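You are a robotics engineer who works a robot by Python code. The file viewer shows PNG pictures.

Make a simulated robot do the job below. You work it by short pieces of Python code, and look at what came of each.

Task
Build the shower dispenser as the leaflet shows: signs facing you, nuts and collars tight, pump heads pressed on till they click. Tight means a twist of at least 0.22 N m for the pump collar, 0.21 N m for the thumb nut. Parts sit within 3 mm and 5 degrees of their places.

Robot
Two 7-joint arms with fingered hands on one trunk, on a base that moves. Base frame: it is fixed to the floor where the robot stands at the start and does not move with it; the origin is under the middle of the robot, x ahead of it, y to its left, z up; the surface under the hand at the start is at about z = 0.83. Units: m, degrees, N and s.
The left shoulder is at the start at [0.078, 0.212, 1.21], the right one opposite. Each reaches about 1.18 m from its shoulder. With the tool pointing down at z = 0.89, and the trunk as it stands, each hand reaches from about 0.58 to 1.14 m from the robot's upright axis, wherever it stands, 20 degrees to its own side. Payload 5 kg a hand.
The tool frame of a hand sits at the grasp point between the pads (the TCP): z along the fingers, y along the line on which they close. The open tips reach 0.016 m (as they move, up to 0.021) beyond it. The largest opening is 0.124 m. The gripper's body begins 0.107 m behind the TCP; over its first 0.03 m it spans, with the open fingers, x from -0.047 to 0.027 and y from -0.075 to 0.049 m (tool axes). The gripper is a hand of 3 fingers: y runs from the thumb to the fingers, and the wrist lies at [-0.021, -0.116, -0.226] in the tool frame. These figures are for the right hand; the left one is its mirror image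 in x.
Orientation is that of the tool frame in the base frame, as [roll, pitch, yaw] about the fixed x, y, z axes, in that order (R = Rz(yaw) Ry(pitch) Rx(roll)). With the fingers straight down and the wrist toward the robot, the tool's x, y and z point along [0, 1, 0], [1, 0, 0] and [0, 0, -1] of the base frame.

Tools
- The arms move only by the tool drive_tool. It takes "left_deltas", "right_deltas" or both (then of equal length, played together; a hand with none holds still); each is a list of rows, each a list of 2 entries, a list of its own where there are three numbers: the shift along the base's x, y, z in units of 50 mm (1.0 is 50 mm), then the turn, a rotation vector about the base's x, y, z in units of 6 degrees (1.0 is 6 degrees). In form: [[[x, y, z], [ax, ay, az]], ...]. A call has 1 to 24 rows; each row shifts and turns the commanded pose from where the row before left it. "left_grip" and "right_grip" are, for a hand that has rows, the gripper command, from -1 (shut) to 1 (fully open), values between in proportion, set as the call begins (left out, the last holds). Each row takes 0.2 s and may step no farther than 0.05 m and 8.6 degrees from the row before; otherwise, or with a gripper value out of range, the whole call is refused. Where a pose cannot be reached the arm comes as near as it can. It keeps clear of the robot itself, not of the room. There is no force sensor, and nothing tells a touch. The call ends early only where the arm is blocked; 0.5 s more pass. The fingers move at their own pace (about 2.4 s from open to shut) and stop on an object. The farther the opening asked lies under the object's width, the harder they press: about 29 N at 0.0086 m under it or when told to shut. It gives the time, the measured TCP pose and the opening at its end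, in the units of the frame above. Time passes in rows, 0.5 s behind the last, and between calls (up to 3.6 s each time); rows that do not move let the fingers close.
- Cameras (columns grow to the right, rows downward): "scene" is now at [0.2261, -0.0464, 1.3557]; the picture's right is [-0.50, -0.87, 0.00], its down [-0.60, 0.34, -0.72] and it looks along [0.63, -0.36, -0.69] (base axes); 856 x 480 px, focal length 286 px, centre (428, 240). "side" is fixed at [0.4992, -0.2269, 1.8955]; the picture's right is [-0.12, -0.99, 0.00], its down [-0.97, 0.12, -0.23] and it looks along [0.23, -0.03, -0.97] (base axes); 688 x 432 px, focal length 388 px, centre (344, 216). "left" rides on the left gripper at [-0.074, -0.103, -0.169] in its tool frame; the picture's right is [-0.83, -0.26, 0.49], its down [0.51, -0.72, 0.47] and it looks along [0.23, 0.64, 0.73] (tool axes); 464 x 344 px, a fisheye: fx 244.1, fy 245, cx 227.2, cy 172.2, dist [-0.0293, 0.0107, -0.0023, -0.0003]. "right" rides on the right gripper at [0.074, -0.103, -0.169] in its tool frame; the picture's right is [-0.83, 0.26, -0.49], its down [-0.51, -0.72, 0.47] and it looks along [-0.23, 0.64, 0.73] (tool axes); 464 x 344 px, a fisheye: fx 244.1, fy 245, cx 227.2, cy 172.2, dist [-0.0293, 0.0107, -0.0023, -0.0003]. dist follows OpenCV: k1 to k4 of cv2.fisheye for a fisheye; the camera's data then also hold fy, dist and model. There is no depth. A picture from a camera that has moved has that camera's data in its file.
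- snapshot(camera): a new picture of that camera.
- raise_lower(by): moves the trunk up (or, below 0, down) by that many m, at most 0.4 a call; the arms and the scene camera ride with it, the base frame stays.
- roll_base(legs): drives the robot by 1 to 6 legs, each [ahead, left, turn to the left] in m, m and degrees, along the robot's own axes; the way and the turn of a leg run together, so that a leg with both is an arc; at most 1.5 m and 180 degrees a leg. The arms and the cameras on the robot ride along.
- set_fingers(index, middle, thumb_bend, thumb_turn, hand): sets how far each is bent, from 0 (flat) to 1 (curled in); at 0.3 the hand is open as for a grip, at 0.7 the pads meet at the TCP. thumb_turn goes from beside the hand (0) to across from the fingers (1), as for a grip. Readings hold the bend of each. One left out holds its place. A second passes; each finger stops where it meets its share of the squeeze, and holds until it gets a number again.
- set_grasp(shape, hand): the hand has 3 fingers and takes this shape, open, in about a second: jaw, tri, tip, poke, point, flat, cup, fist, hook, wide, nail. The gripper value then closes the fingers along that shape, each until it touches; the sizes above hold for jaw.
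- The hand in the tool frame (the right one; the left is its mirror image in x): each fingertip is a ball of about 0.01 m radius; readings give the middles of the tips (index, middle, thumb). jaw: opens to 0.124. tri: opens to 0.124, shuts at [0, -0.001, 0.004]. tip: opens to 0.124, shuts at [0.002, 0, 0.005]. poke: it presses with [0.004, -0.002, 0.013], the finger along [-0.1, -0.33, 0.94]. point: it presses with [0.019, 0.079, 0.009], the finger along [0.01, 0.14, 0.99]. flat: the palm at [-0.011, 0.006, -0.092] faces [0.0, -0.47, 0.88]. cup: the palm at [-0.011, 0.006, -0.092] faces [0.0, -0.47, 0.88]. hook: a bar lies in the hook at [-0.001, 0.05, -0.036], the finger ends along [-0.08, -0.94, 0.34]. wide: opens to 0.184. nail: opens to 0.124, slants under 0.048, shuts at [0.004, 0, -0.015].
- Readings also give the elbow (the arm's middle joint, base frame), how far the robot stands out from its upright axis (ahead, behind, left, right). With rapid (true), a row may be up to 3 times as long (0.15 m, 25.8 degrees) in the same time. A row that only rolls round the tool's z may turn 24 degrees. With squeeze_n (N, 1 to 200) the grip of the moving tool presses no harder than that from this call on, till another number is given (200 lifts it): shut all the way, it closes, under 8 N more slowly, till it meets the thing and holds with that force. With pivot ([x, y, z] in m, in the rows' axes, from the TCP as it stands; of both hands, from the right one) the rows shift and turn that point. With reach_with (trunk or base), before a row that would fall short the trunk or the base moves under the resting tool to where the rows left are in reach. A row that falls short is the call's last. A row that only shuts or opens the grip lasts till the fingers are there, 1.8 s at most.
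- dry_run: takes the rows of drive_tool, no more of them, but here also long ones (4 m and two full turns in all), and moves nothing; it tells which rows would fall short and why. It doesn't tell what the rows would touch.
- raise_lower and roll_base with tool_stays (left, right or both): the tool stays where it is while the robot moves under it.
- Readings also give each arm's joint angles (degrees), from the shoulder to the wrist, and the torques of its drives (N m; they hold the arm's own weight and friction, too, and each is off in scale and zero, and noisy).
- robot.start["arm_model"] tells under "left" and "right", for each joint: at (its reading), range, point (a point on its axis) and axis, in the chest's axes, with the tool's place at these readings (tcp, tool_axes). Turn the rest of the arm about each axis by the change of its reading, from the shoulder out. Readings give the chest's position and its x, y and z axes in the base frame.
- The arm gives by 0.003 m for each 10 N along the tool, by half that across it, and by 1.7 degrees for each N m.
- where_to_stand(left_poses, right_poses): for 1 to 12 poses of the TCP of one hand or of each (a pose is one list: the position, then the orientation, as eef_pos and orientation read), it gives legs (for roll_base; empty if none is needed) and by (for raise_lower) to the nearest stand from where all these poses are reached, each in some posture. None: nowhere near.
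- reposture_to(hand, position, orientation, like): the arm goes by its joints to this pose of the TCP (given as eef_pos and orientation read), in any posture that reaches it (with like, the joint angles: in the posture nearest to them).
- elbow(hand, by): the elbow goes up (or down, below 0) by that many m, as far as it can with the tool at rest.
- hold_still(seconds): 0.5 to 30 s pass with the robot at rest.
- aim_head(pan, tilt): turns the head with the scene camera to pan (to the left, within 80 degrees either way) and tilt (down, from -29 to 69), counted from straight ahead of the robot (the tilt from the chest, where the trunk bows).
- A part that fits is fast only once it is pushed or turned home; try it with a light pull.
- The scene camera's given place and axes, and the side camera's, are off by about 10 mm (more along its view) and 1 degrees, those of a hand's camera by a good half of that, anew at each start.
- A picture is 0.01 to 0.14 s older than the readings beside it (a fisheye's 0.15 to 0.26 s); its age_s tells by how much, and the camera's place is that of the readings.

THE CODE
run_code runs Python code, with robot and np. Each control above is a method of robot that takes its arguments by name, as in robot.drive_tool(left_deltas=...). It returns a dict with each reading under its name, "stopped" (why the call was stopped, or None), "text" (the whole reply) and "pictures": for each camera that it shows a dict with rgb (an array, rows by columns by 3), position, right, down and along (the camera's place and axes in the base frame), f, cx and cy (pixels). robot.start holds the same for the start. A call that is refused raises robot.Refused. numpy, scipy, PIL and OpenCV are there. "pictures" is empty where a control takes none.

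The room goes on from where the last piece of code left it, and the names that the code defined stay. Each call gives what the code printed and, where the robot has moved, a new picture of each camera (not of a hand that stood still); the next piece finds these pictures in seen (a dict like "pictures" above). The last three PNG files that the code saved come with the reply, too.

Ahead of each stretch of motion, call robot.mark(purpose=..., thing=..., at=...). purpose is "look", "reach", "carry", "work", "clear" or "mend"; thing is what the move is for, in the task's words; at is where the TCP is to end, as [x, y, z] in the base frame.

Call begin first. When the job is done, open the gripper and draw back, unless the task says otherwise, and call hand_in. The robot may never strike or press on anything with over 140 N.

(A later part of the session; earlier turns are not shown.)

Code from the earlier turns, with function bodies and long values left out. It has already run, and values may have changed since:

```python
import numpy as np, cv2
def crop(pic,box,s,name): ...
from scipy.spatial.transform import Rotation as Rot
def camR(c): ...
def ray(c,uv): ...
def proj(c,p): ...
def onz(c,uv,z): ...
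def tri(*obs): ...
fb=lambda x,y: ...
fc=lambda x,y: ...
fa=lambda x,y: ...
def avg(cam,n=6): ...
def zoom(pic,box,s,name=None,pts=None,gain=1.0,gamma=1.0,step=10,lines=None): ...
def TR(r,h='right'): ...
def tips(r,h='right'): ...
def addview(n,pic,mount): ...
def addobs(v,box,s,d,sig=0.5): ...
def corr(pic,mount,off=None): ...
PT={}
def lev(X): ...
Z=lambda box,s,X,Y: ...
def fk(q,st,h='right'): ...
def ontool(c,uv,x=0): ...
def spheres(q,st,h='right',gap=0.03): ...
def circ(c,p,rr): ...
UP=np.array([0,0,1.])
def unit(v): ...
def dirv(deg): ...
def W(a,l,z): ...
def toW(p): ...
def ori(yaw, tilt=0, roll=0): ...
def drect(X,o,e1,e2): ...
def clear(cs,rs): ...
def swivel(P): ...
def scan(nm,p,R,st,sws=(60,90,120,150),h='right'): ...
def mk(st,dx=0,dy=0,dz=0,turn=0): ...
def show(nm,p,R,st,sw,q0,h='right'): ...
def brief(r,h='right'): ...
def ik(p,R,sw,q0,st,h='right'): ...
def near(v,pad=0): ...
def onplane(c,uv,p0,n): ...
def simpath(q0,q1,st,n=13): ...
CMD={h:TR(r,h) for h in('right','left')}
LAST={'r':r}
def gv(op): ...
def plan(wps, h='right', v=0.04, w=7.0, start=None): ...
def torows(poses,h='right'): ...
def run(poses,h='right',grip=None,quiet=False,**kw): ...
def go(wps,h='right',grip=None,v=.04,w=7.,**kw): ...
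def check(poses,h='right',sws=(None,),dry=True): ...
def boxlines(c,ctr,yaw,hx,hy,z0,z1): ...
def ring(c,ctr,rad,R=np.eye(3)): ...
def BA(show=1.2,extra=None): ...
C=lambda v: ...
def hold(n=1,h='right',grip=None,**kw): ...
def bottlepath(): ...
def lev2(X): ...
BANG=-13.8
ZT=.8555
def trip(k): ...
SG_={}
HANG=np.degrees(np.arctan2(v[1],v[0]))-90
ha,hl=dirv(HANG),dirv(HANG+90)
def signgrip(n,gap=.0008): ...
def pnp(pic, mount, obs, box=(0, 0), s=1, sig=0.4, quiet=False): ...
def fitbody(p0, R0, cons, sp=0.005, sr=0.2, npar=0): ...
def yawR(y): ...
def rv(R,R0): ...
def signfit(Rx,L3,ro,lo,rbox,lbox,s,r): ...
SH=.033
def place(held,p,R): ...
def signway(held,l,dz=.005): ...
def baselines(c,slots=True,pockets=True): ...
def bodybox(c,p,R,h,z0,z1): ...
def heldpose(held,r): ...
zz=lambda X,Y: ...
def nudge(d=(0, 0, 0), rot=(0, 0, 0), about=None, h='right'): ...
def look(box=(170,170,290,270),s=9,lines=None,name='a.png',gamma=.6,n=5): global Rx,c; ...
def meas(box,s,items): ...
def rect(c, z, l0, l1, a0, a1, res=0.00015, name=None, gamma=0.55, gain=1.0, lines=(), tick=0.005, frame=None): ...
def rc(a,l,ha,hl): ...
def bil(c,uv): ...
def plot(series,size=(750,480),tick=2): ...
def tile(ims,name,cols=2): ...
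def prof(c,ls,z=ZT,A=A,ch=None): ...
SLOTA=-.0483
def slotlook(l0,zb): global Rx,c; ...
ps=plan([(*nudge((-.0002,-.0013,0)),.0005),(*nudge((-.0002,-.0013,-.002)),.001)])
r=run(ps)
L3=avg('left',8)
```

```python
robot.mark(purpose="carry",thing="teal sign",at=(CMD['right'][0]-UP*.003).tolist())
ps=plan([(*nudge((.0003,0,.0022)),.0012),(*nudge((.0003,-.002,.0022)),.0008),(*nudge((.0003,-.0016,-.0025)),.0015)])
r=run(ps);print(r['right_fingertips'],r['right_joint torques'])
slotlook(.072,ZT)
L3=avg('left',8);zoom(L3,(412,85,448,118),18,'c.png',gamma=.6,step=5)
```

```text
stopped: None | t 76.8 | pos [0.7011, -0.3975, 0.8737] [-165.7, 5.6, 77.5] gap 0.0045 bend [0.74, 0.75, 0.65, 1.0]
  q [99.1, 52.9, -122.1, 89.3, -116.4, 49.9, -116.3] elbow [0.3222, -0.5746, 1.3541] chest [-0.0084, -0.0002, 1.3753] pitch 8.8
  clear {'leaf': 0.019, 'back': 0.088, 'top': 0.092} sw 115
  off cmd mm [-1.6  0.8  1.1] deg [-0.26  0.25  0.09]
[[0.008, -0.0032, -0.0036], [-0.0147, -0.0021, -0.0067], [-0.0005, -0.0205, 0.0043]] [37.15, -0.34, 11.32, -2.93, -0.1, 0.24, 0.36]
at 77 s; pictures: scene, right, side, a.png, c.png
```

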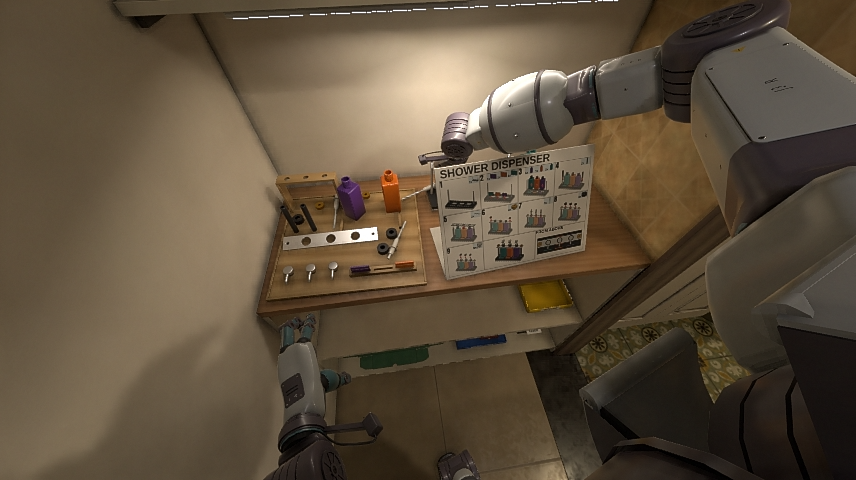

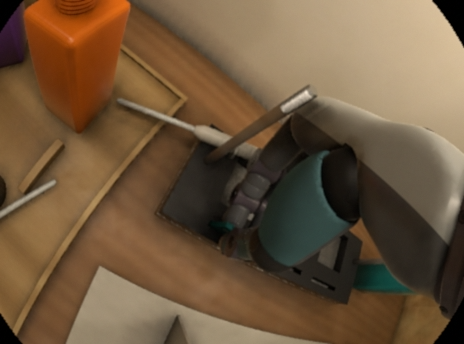

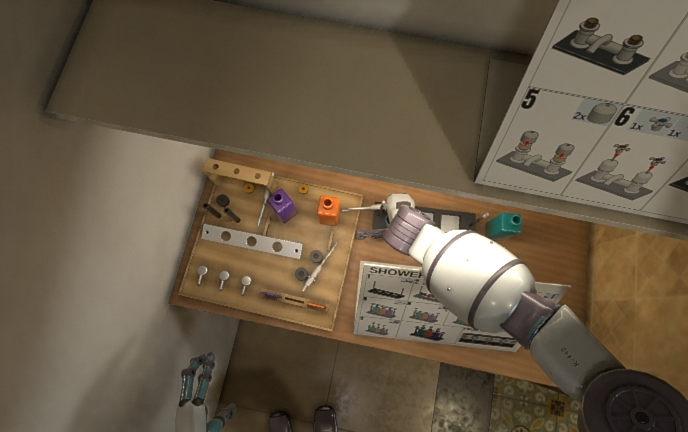

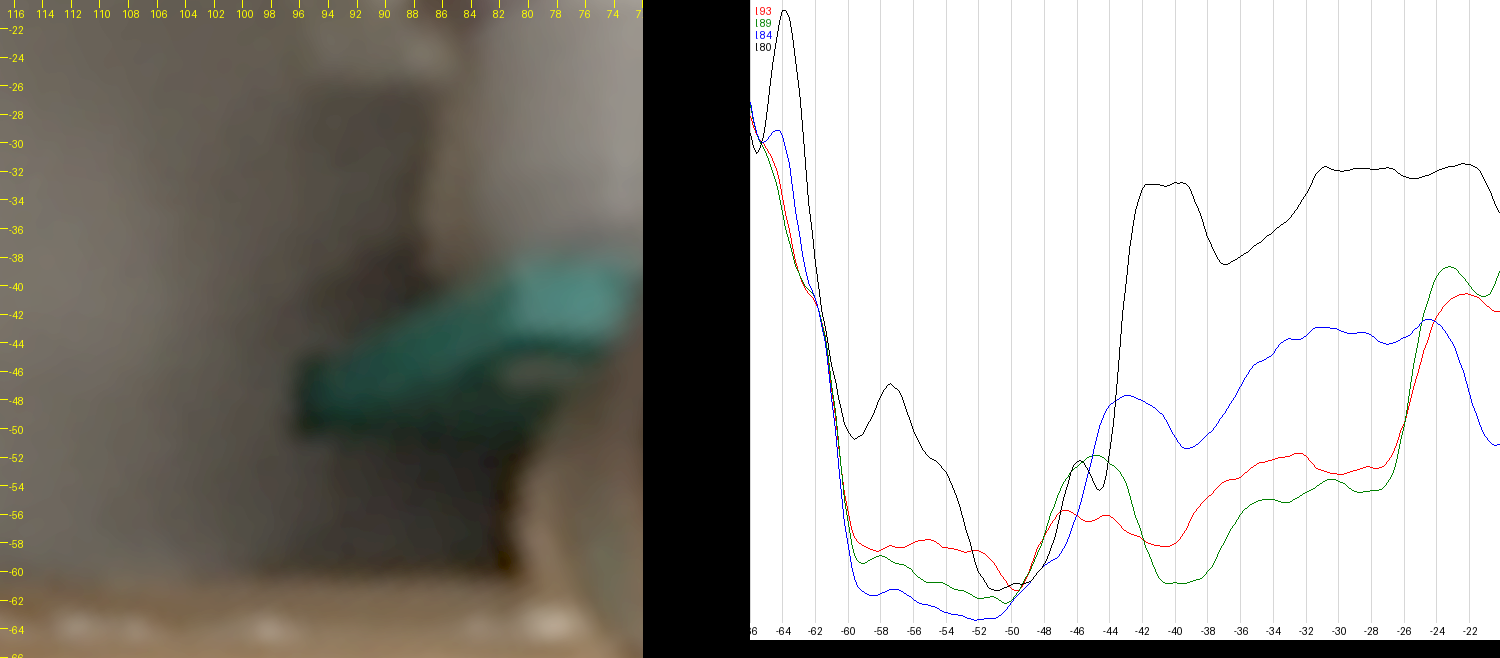

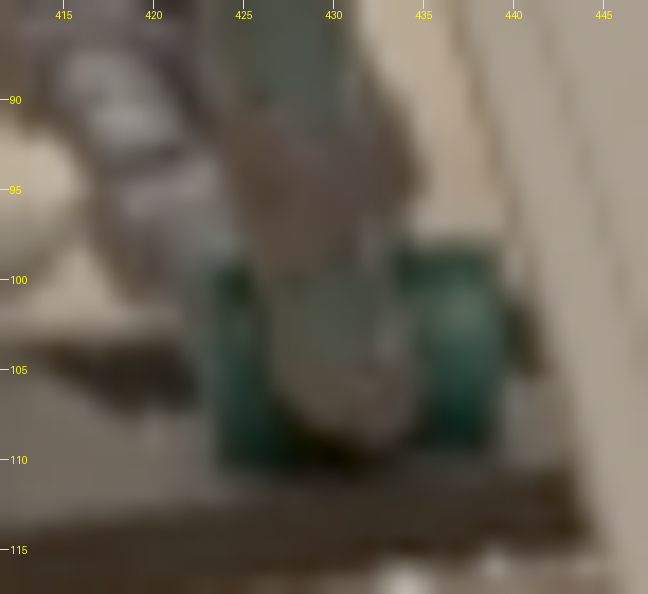

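```python
r=go([(*nudge((.0005,0,-.0015)),.001)],quiet=True)
robot.mark(purpose="clear",thing="teal sign",at=(CMD['right'][0]+UP*.03).tolist())
r=robot.set_fingers(index=.725,middle=.725,thumb_bend=.6,hand='right');LAST['r']=r;print(r['right_bend'],r['right_fingertips'])
r=go([(*nudge((.001,0,.004)),.002),(*nudge((.001,-.002,.03),(4,0,0)),.015)])
look((170,180,280,270),9,gamma=.55)
L3=avg('left',8);zoom(L3,(412,85,448,118),18,'c.png',gamma=.6,step=5)
```

```text
[0.72, 0.72, 0.6, 1.0] [[0.0086, 0.004, 0.0017], [-0.0147, 0.0045, 0.0004], [0.0, -0.0266, 0.0035]]
stopped: None | t 80.4 | pos [0.7024, -0.3991, 0.9018] [-165.7, 1.3, 77.4] gap 0.0167 bend [0.72, 0.72, 0.6, 1.0]
  q [100.5, 56.0, -120.4, 90.8, -112.7, 48.5, -119.7] elbow [0.3081, -0.5887, 1.364] chest [-0.0087, -0.0002, 1.3753] pitch 8.8
  clear {'leaf': 0.032, 'shelf': 0.099, 'back': 0.087} sw 113
  off cmd mm [-1.3  1.5  0.7] deg [0.05 0.27 0.01]
at 80 s; pictures: scene, right, side, a.png, c.png
```

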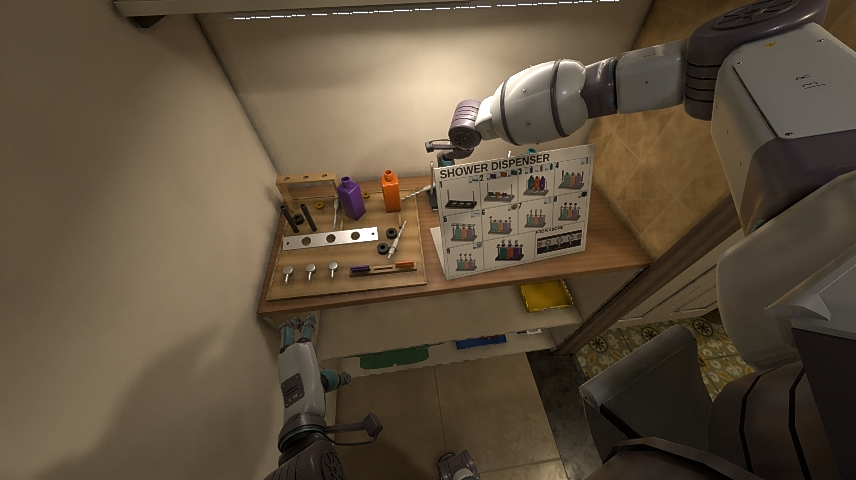

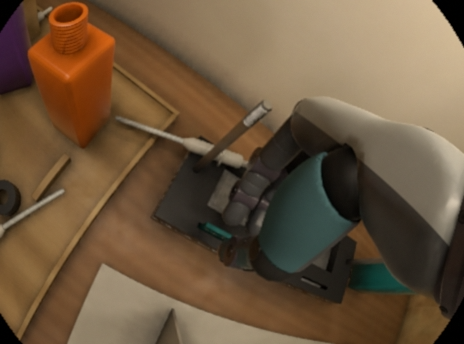

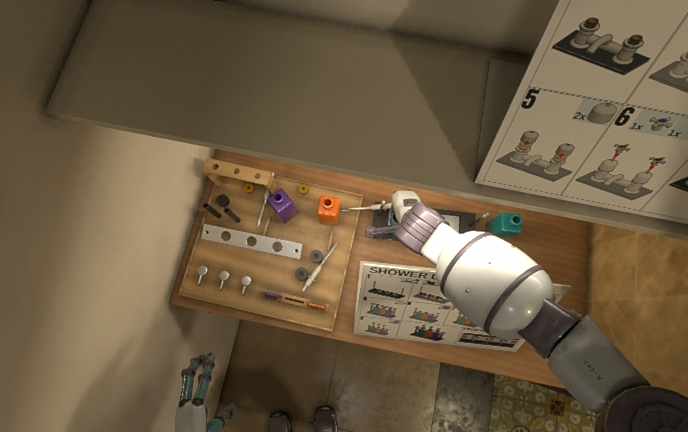

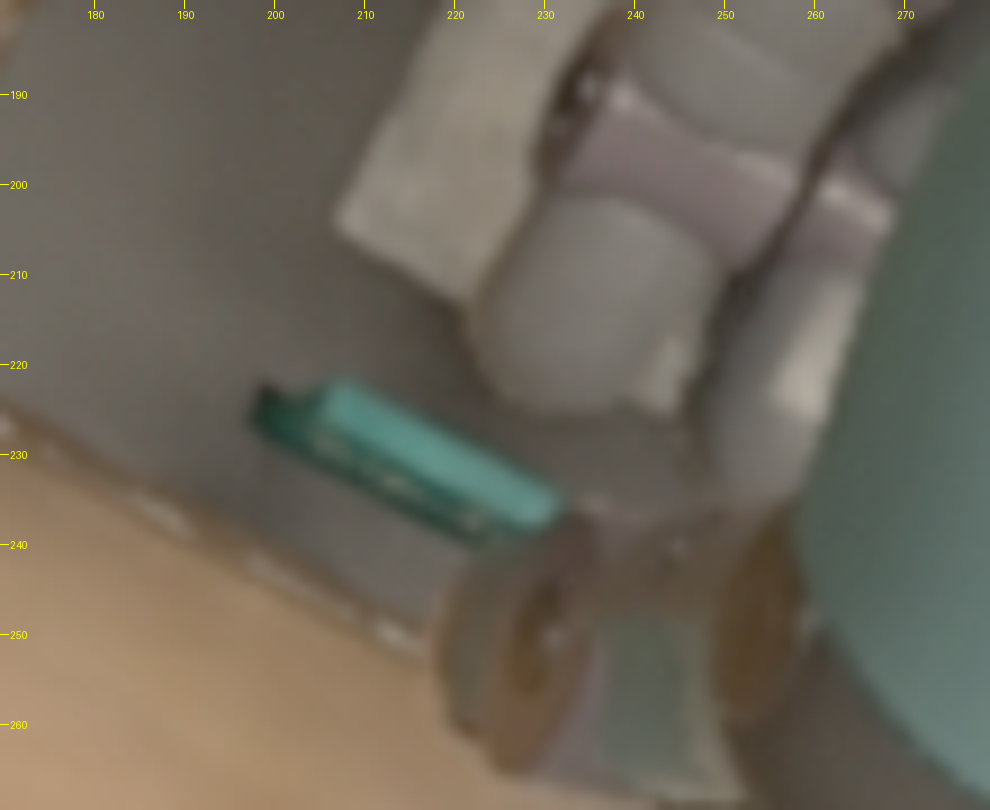

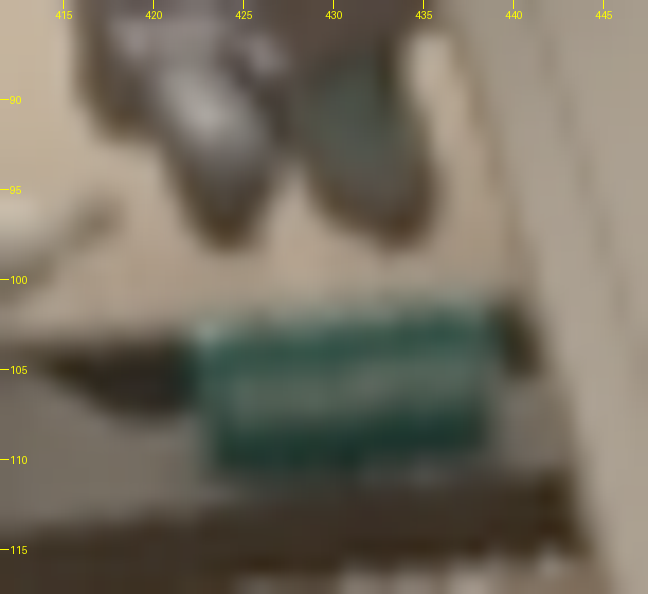

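```python
Rs=ori(HANG,-18);F=np.array([-.0033,-.002,-.006])
g=signgrip('O',.0005)+UP*.001
robot.mark(purpose="reach",thing="orange sign",at=g.tolist())
ps=plan([(W(-.038,.075,1.01),ori(BANG,-15),.035),(W(-.05,.16,1.02),ori(BANG,-15)),(W(-.085,.245,1.015),ori(BANG,-15)),(W(-.19,.27,.96),Rs),(g+ha*.007+UP*.03,Rs,.03)]);check(ps)
r=run(ps)
r=robot.set_fingers(index=.748,middle=.748,thumb_bend=.52,hand='right');LAST['r']=r;print(r['right_bend'],r['right_fingertips'])
look((160,170,300,290),8,lambda c:boxlines(c,SG_['O'],HANG,.0025,.025,.851,.8733)+boxlines(c,SG_['P'],HANG,.0025,.025,.851,.8733))
```

```text
check sw None n 15 end q [  99.   46. -121.  116. -126.   65.  -77.] sw 109 err 0.0 {'leaf': (0.041, 0), 'shelf': (0.04, 4)}
  dry: every row is in reach
stopped: None | t 83.8 | pos [0.5496, -0.1686, 0.8913] [-162.0, 0.0, 69.8] gap 0.0167 bend [0.72, 0.72, 0.6, 1.0]
  q [99.4, 46.2, -121.6, 116.8, -126.0, 65.1, -76.4] elbow [0.3643, -0.5366, 1.3547] chest [-0.0082, -0.0001, 1.3751] pitch 8.9
  clear {'leaf': 0.063} sw 109
  off cmd mm [-1.1 -0.4  0.1] deg [ 0.    0.   -0.29]
[0.74, 0.74, 0.6, 1.0] [[0.0078, -0.0016, -0.0027], [-0.0139, -0.0003, -0.0033], [-0.0022, -0.0405, 0.0037]]
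at 85 s; pictures: scene, right, side, a.png
```

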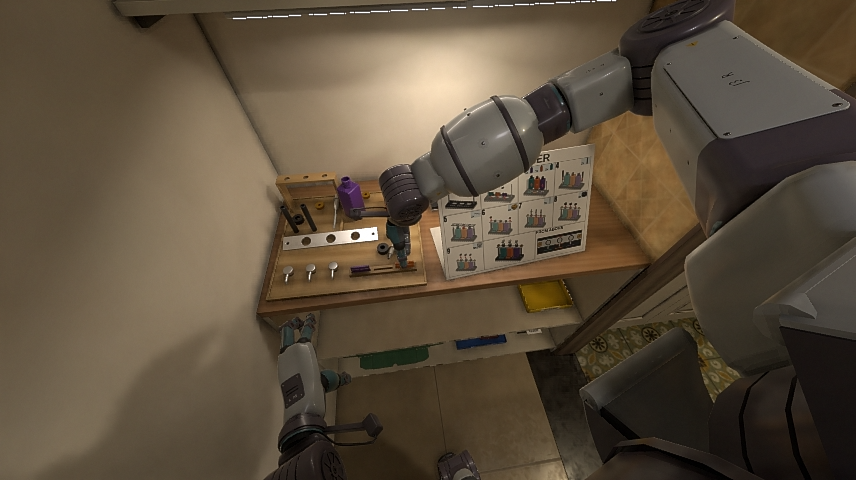

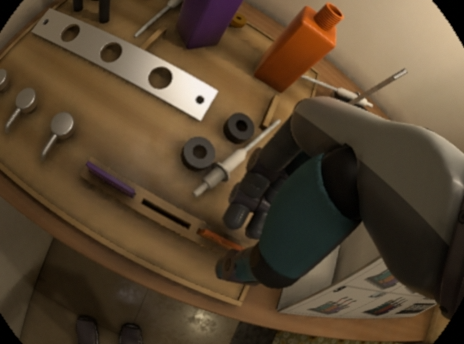

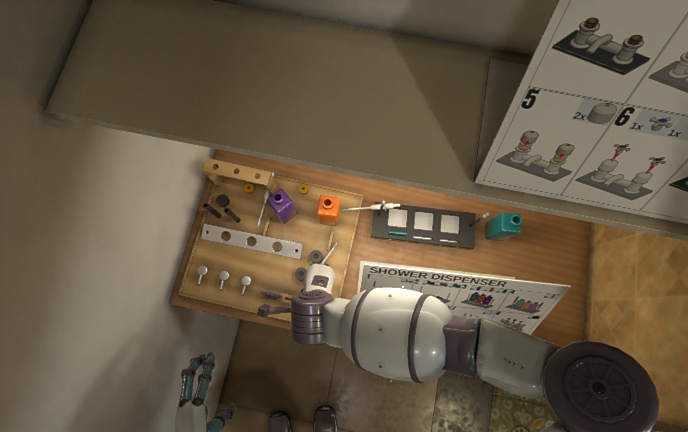

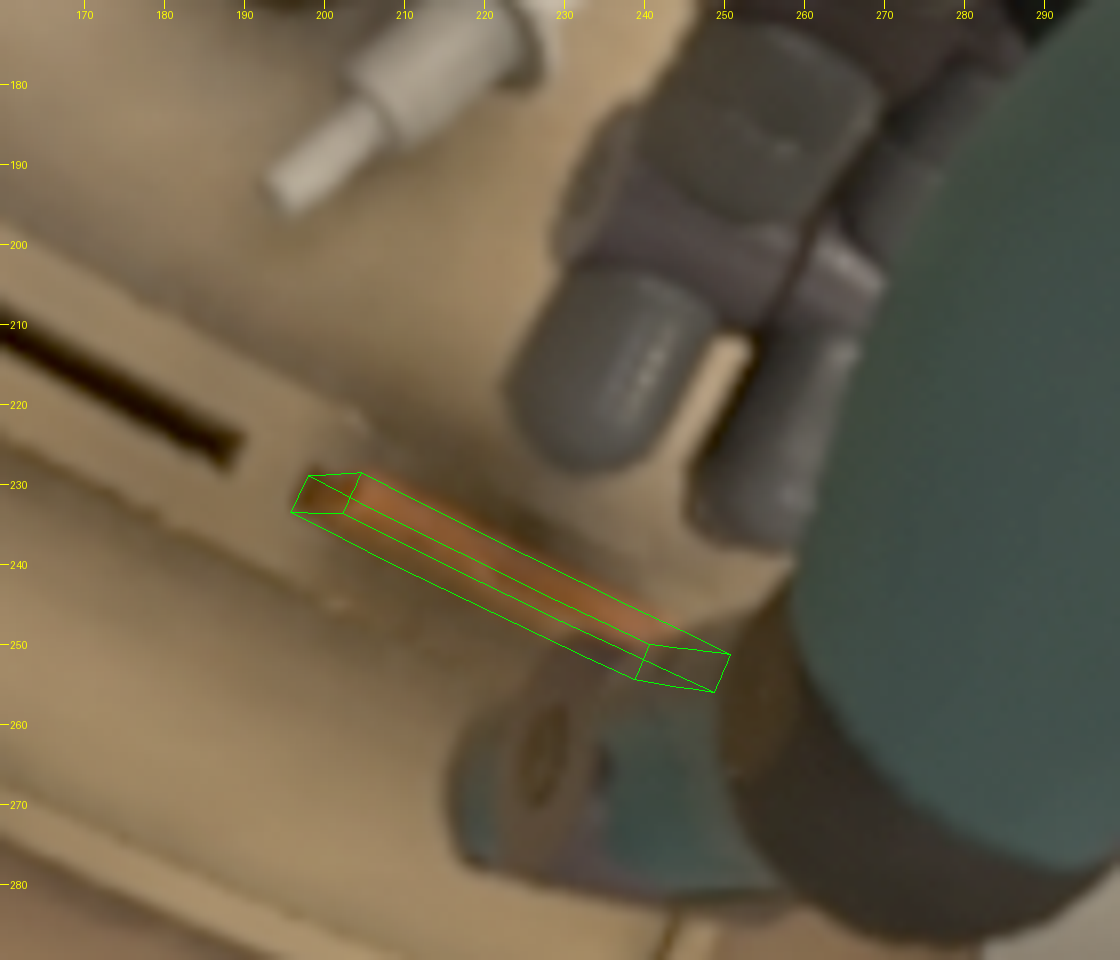

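```python
F=np.array([-.0033,-.001,-.004]);g=signgrip('O',.0015)+UP*.0005
print((g-SG_['O'])@ha,g)
r=go([(g+ha*.006,Rs,.012),(g,Rs,.004)],quiet=True)
print(r['right_fingertips'],(tips(r)-SG_['O'])@ha,tips(r)[:,2])
r=robot.set_fingers(thumb_bend=.8,hand='right');LAST['r']=r;print(r['right_bend'],r['right_fingertips'])
robot.mark(purpose="carry",thing="orange sign",at=W(-.04,0,.875).tolist())
r=go([(CMD['right'][0]+UP*.016,Rs,.008),(CMD['right'][0]+UP*.05,Rs,.02)])
print(r['right_fingertips'])
L3=avg('left',6);Rx=avg('right',6)
zoom(L3,(350,95,420,155),15,'a.png',gamma=.6,step=5)
zoom(Rx,(190,200,260,260),15,'b.png',gamma=.6,step=5)
```

```text
0.01421498853879528 [ 0.5447 -0.1661  0.8629]
[[0.0078, -0.0016, -0.0027], [-0.0149, -0.0003, -0.0046], [-0.0022, -0.0405, 0.0037]] [ 0.012   0.0138 -0.027 ] [0.8665 0.868  0.8726]
[0.74, 0.74, 0.62, 1.0] [[0.0075, -0.0005, -0.0025], [-0.0151, -0.0003, -0.0047], [-0.0004, -0.0201, 0.0033]]
stopped: None | t 88.9 | pos [0.5434, -0.1643, 0.9125] [-161.9, 0.0, 69.8] gap 0.007 bend [0.74, 0.74, 0.63, 1.0]
  q [101.1, 46.9, -121.1, 118.8, -124.5, 66.7, -76.4] elbow [0.3645, -0.5401, 1.3666] chest [-0.0084, -0.0, 1.3752] pitch 8.8
  clear {'leaf': 0.064} sw 109
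  off cmd mm [-1.3  1.8 -0.4] deg [ 0.03  0.09 -0.29]
[[0.008, -0.0001, -0.0024], [-0.0136, -0.0002, -0.003], [-0.0004, -0.0201, 0.0033]]
at 89 s; pictures: scene, right, side, a.png, b.png
```

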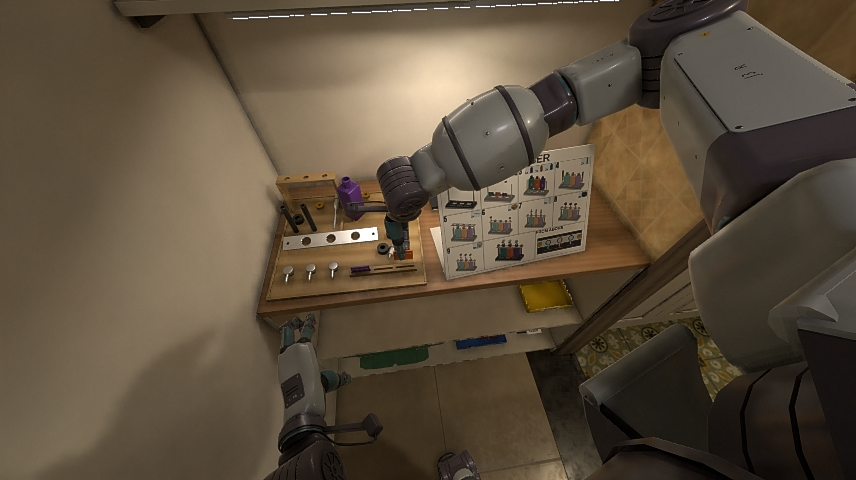

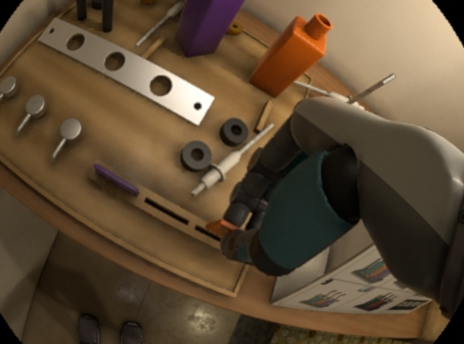

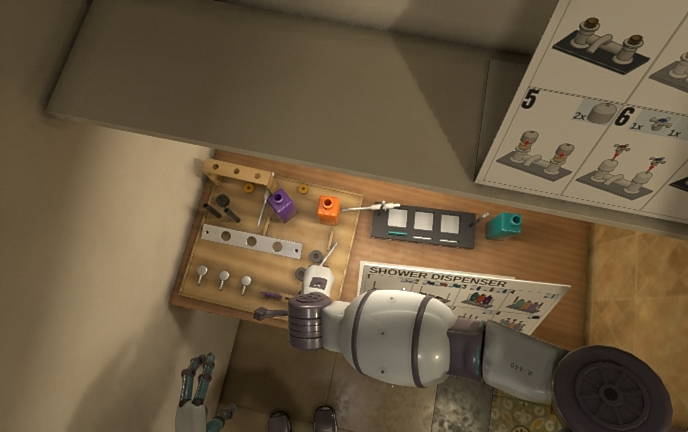

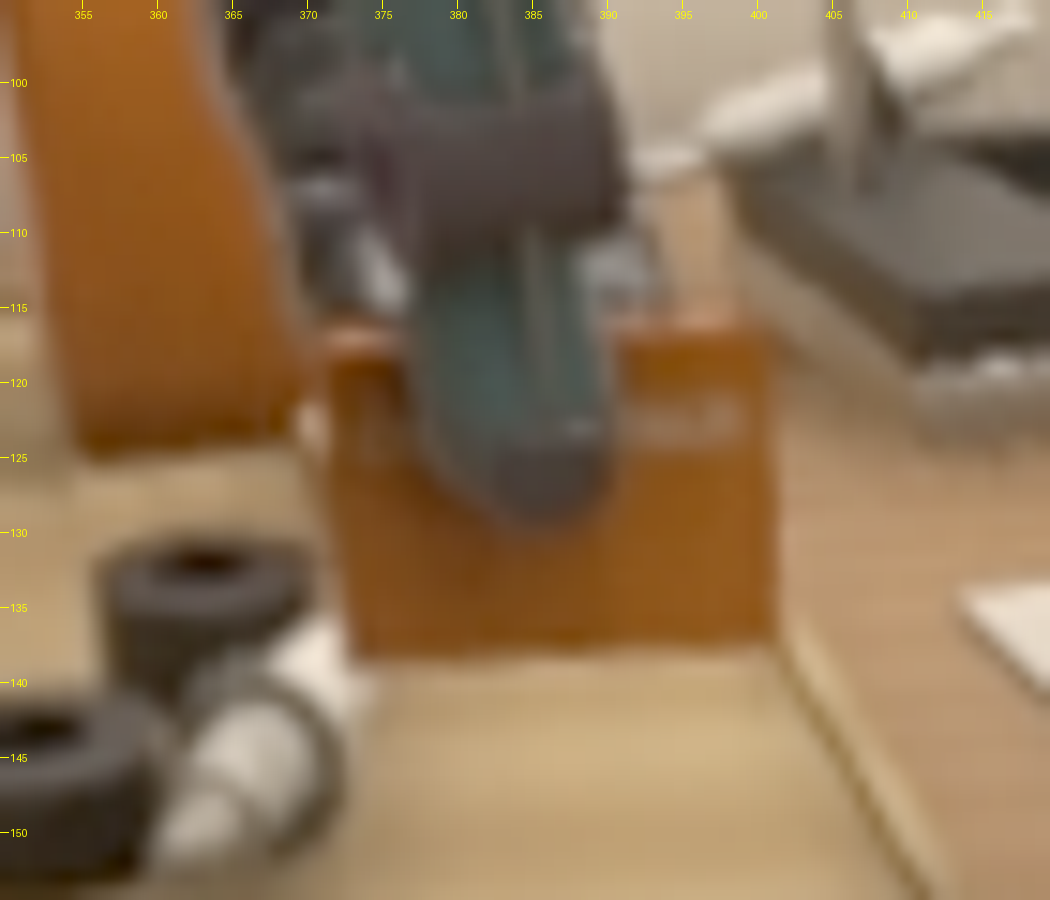

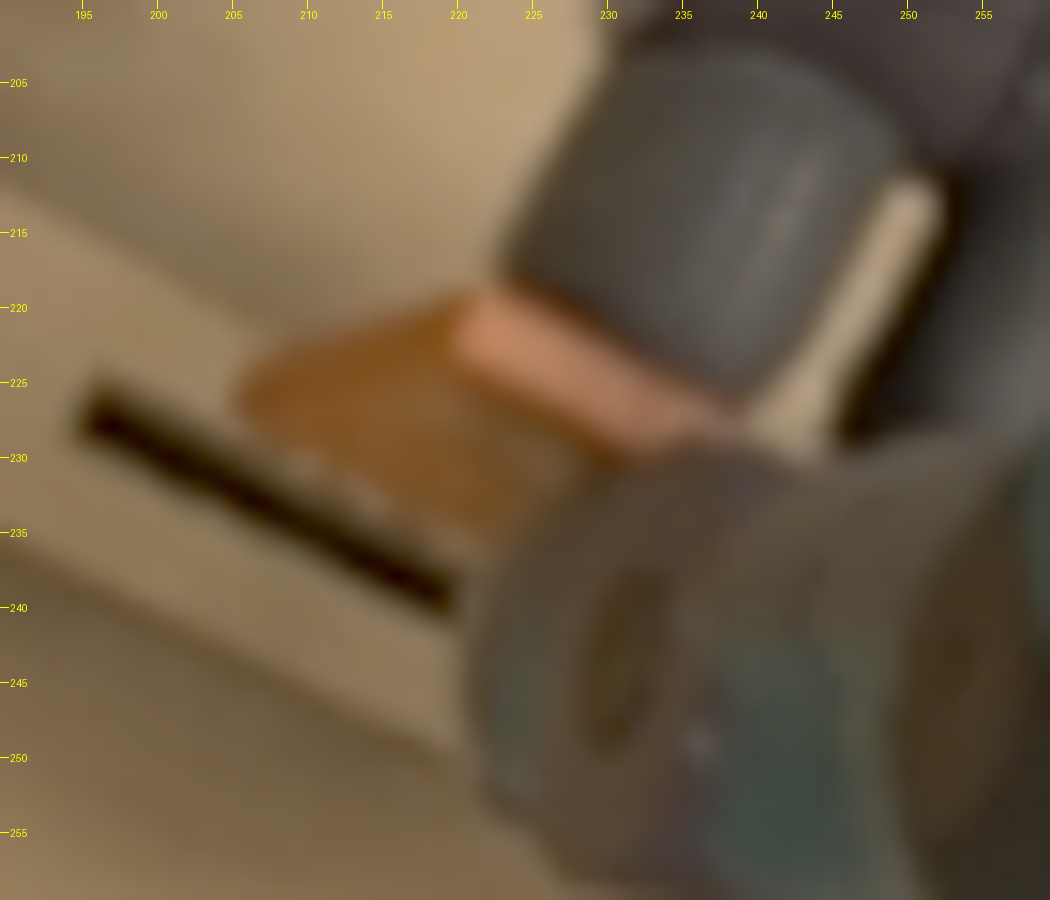

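```python
def signfit(cr,cL,ro,lo,rbox,lbox,s,r):
    t=.00225;w=.025;H=lambda e:.033+e[0]*.3
    pt={'TFL':lambda e:(-t,w,0),'TFR':lambda e:(-t,-w,0),'TBL':lambda e:(t,w,0),'TBR':lambda e:(t,-w,0),'BFL':lambda e:(-t,w,-H(e)),'BFR':lambda e:(-t,-w,-H(e)),'BBL':lambda e:(t,w,-H(e))}
    cons=[(cr,Z(rbox,s,*xy),*[pt[k] for k in ks.split()]) for ks,xy in ro]*3+[(cL,Z(lbox,s,*xy),*[pt[k] for k in ks.split()]) for ks,xy in lo]
    p0=tips(r);p0=(p0[0]+p0[1])/4+p0[2]/2+UP*.007
    p,R=fitbody(p0,yawR(HANG),cons,npar=1); pT,RT=TR(r)
    print('sign top',p,'turn about a,l,z',rv(R,yawR(HANG)),'in tool',RT.T@(p-pT)); return RT.T@(p-pT),RT.T@R
cL=pnp(L3,'left',[(PT['colB'],(204,562)),(PT['colC'],(43,729)),(PT['foot BL'],(957,597))],(350,95),15)
held=signfit(corr(Rx,'right'),cL,[('TBL',(484,284)),('TFL',(452,350)),('TFL TFR',(620,448)),('TBL TBR',(700,391)),('BFL',(228,412)),('BBL',(252,350)),('BFL BFR',(480,553))],[('TFL',(324,355)),('TFR',(773,335)),('BFR',(780,648)),('BFL',(349,664))],(190,200),(350,95),15,r)
CORNER=np.array([0,.025,-SH])
def cornerpose(held,l,dl,dz,roll,lean=0,da=0):
    R=yawR(BANG)@Rot.from_euler('y',lean,degrees=True).as_matrix()@Rot.from_euler('x',-roll,degrees=True).as_matrix()
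    return place(held,W(SLOTA+da,l+.025+dl,ZT+dz)-R@CORNER,R)
pe,Re=cornerpose(held,0,-.003,.003,8,2)
ps=plan([(W(-.16,.265,.985),Re),(W(-.075,.235,1.02),Re),(W(-.045,.15,1.02),Re),(W(-.036,.05,1.0),Re),(pe+UP*.05,Re,.03),(pe,Re,.015)]);check(ps);print(Rot.from_matrix(Re).as_euler('xyz',degrees=True))
```

```text
pnp [-0.1 -0.  -0.1] [ 0.02  0.02 -0.01] res [ 0.  -0.1 -0.3  0.1  0.3 -0. ]
fit res px [-0.  -0.3  0.   0.2  0.3 -0.4 -0.1  0.2  0.1  0.   0.2 -0.  -0.3  0.   0.2  0.3 -0.4 -0.1  0.2  0.1  0.   0.2 -0.  -0.3  0.   0.2  0.3 -0.4 -0.1
  0.2  0.1  0.   0.2 -0.3 -0.2  0.2 -0.1  0.4  0.2 -0.7  0.2] par [-0.0022]
sign top [ 0.5334 -0.1669  0.9188] turn about a,l,z [ 2.6  6.  -0.3] in tool [-0.0059 -0.01   -0.0033]
check sw None n 18 end q [ 103.   57. -126.   90. -118.   52. -119.] sw 116 err 0.0 {'leaf': (0.022, 17), 'shelf': (0.033, 8)}
  dry: every row is in reach
[-165.9112   10.5496   76.448 ]
at 89 s; pictures: scene, side
```

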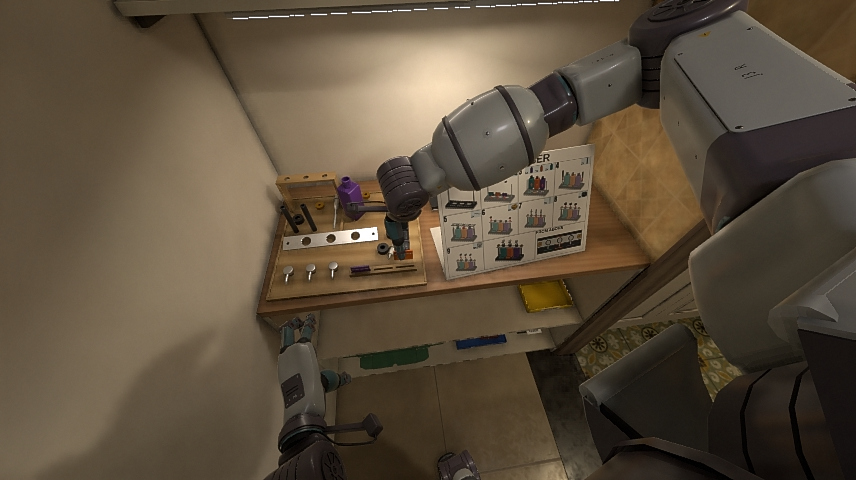

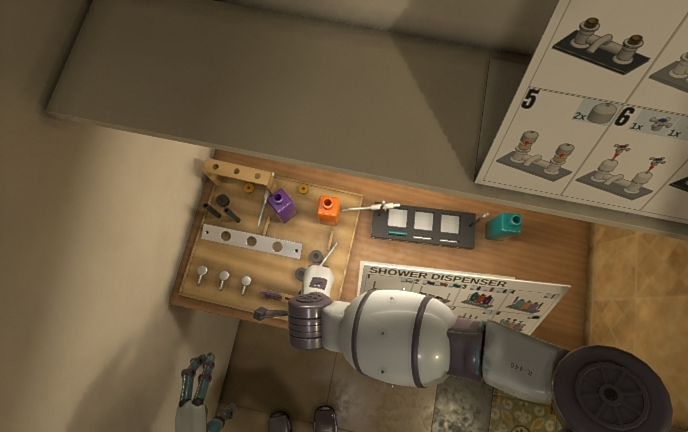

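```python
r=run(ps);print(r['right_fingertips'],r['right_joint torques'])
slotlook(0,ZT)
```

```text
stopped: None | t 92.8 | pos [0.6838, -0.4636, 0.8884] [-165.8, 10.6, 76.2] gap 0.0068 bend [0.74, 0.74, 0.63, 1.0]
  q [99.8, 57.5, -121.4, 90.0, -118.7, 54.1, -119.9] elbow [0.292, -0.5986, 1.3581] chest [-0.0087, -0.0001, 1.3756] pitch 8.7
  clear {'leaf': 0.022, 'back': 0.084} sw 114
  off cmd mm [-1.5  2.4  0.4] deg [-0.02  0.12 -0.27]
[[0.008, -0.0001, -0.0024], [-0.0136, -0.0002, -0.003], [-0.0004, -0.0201, 0.0033]] [35.08, -0.06, 11.47, -2.85, -0.38, 0.23, 0.35]
at 93 s; pictures: scene, right, side, a.png
```

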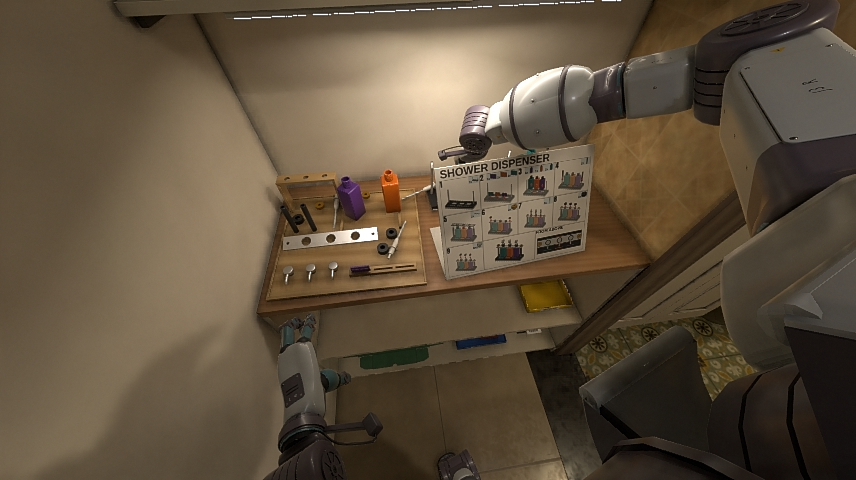

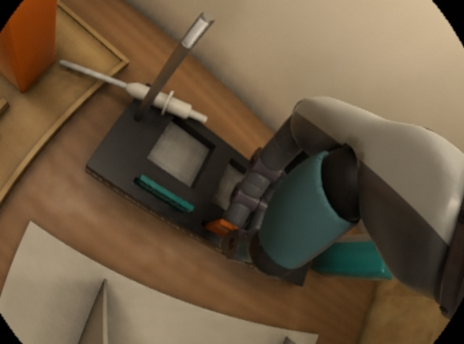

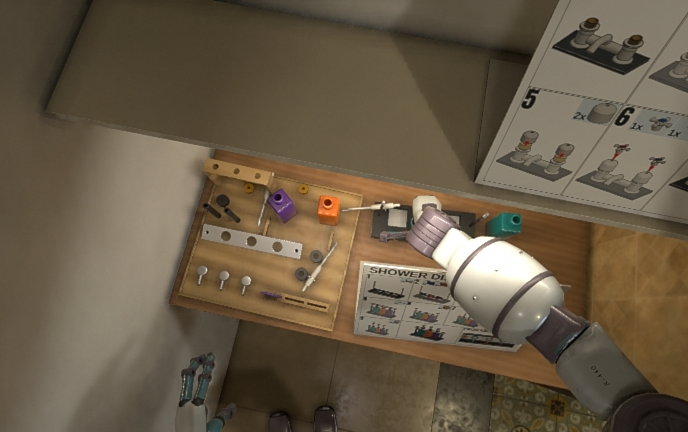

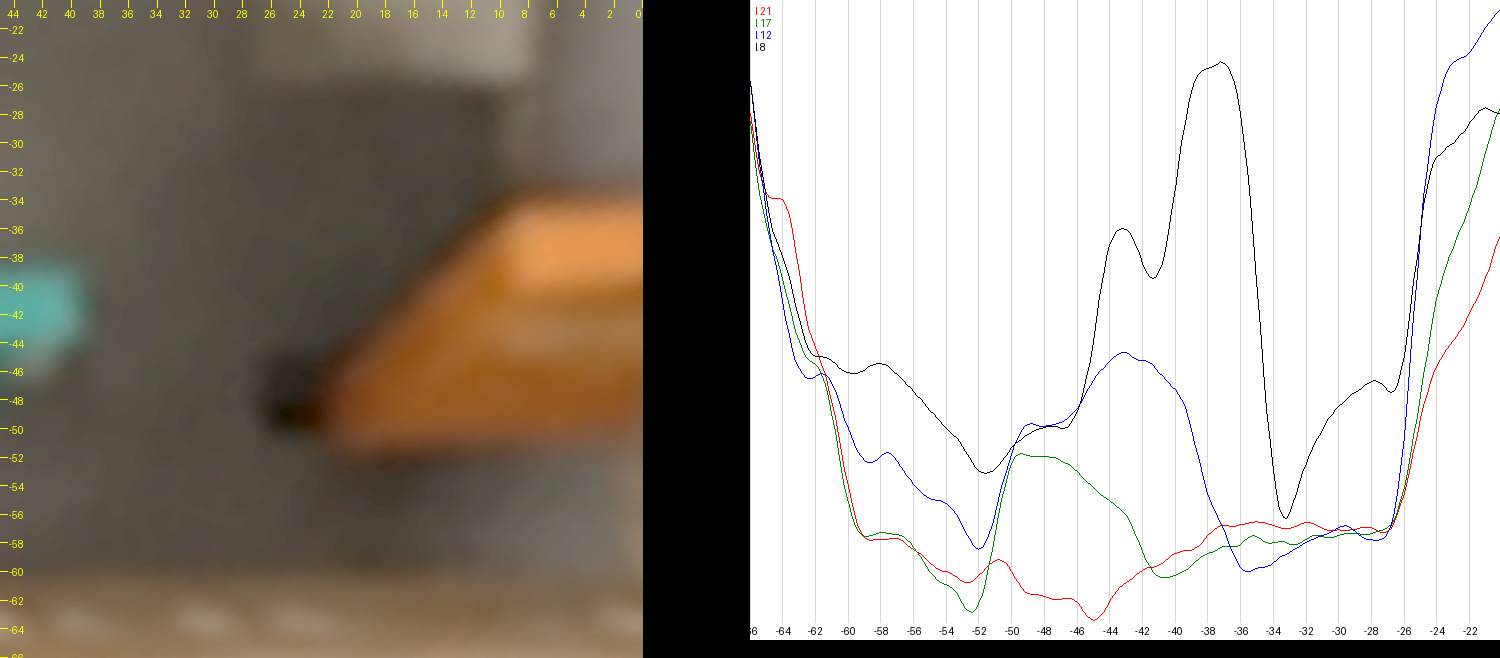

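```python
piv=W(-.0495,.0234,ZT+.003)+CMD['right'][0]-TR(r)[0]
r=go([(*nudge((.0024,0,-.0015),(0,0,-1.2),piv),.0012,1)]);print(r['right_fingertips'],r['right_joint torques'])
slotlook(0,ZT)
```

```text
stopped: None | t 93.7 | pos [0.6861, -0.466, 0.8865] [-165.8, 10.7, 75.3] gap 0.0067 bend [0.74, 0.74, 0.63, 1.0]
  q [99.6, 57.3, -121.3, 89.6, -118.6, 54.3, -119.3] elbow [0.2963, -0.5977, 1.3567] chest [-0.0084, -0.0007, 1.3755] pitch 8.7
  clear {'leaf': 0.024, 'back': 0.082} sw 114
  off cmd mm [-1.1  0.7  0. ] deg [-0.12  0.14  0.03]
[[0.0079, -0.0004, -0.0019], [-0.0136, -0.0002, -0.003], [-0.0004, -0.0201, 0.0033]] [35.12, -0.72, 11.13, -3.19, -0.13, 0.16, 0.4]
at 94 s; pictures: scene, side, a.png
```

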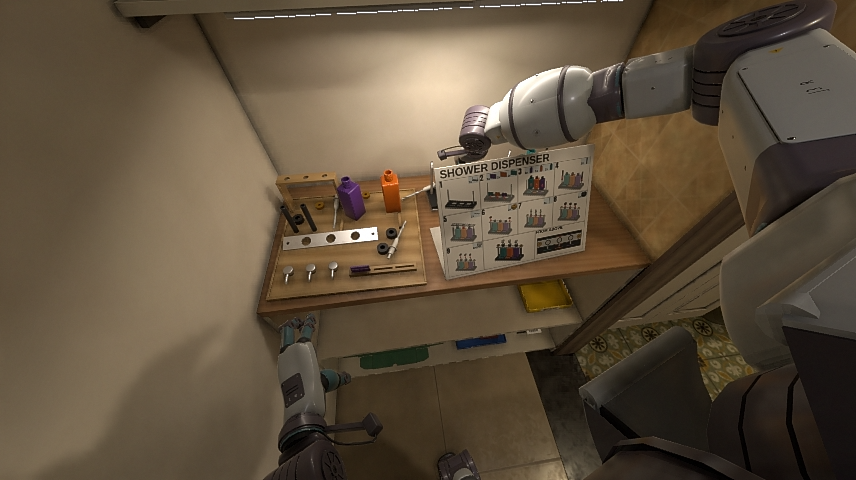

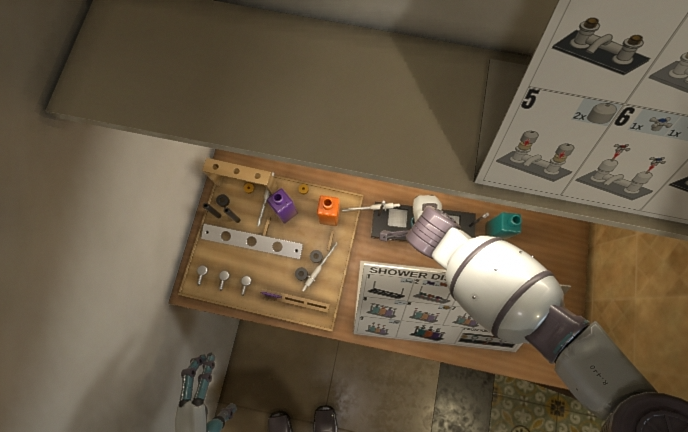

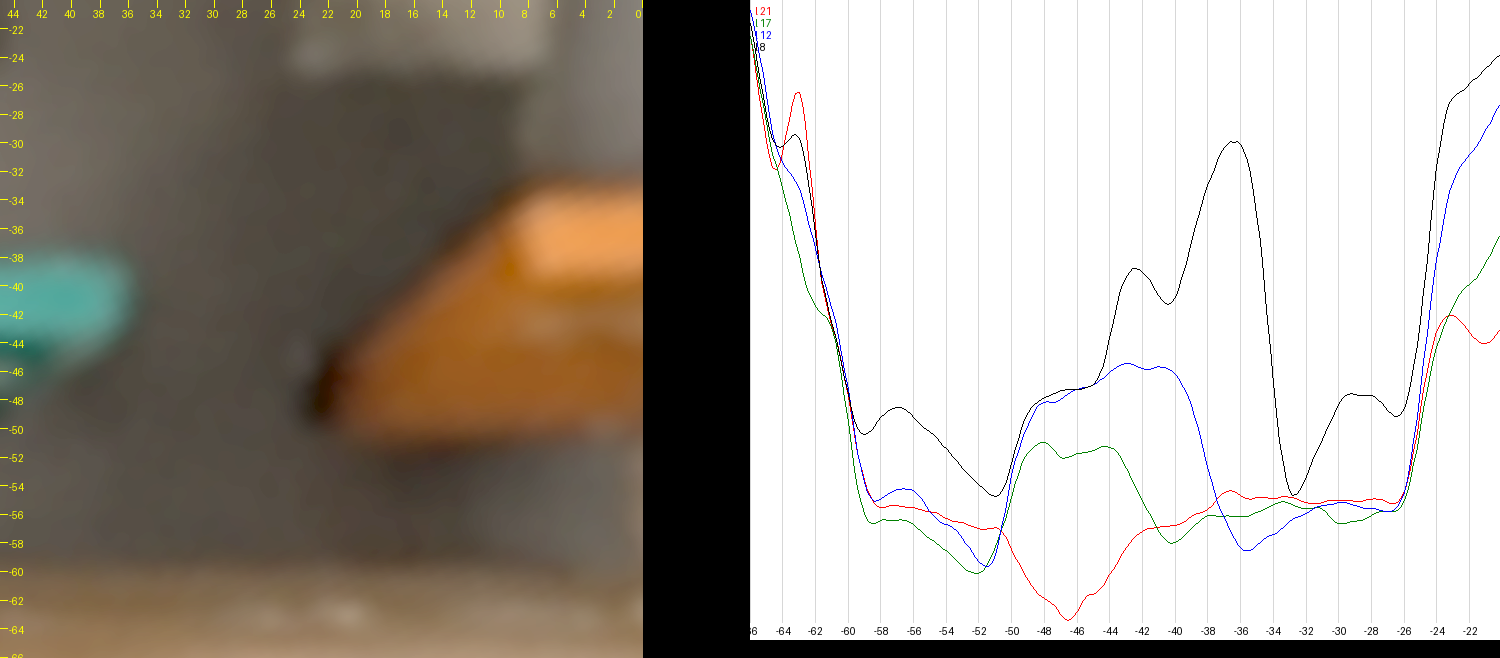

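```python
i0=zoom(Rx,(195,205,245,245),14,None,gamma=.6,step=5)
p,R=TR(r);print('cam vs reading',R.T@(Rx['position']-p))
r=go([(*nudge((.0018,0,0)),.0008,1)]);print(r['right_fingertips'],r['right_joint torques'])
slotlook(0,ZT);p,R=TR(r);print('cam vs reading',R.T@(Rx['position']-p))
tile([i0,zoom(Rx,(195,205,245,245),14,None,gamma=.6,step=5)],'b.png')
```

```text
cam vs reading [ 0.0722 -0.1043 -0.169 ]
stopped: None | t 94.6 | pos [0.6879, -0.4652, 0.8872] [-165.8, 10.7, 75.3] gap 0.0067 bend [0.74, 0.74, 0.63, 1.0]
  q [99.6, 57.2, -121.3, 89.3, -118.5, 54.2, -119.4] elbow [0.2941, -0.5982, 1.358] chest [-0.008, -0.0006, 1.3754] pitch 8.8
  clear {'leaf': 0.025, 'back': 0.08} sw 114
  off cmd mm [-1.1  1.9  0.7] deg [-0.12  0.14  0.03]
[[0.0079, -0.0004, -0.0019], [-0.0136, -0.0002, -0.003], [-0.0004, -0.0201, 0.0033]] [36.41, 0.63, 11.93, -3.87, -0.42, 0.22, 0.31]
cam vs reading [ 0.0724 -0.1038 -0.169 ]
at 95 s; pictures: scene, side, a.png, b.png
```

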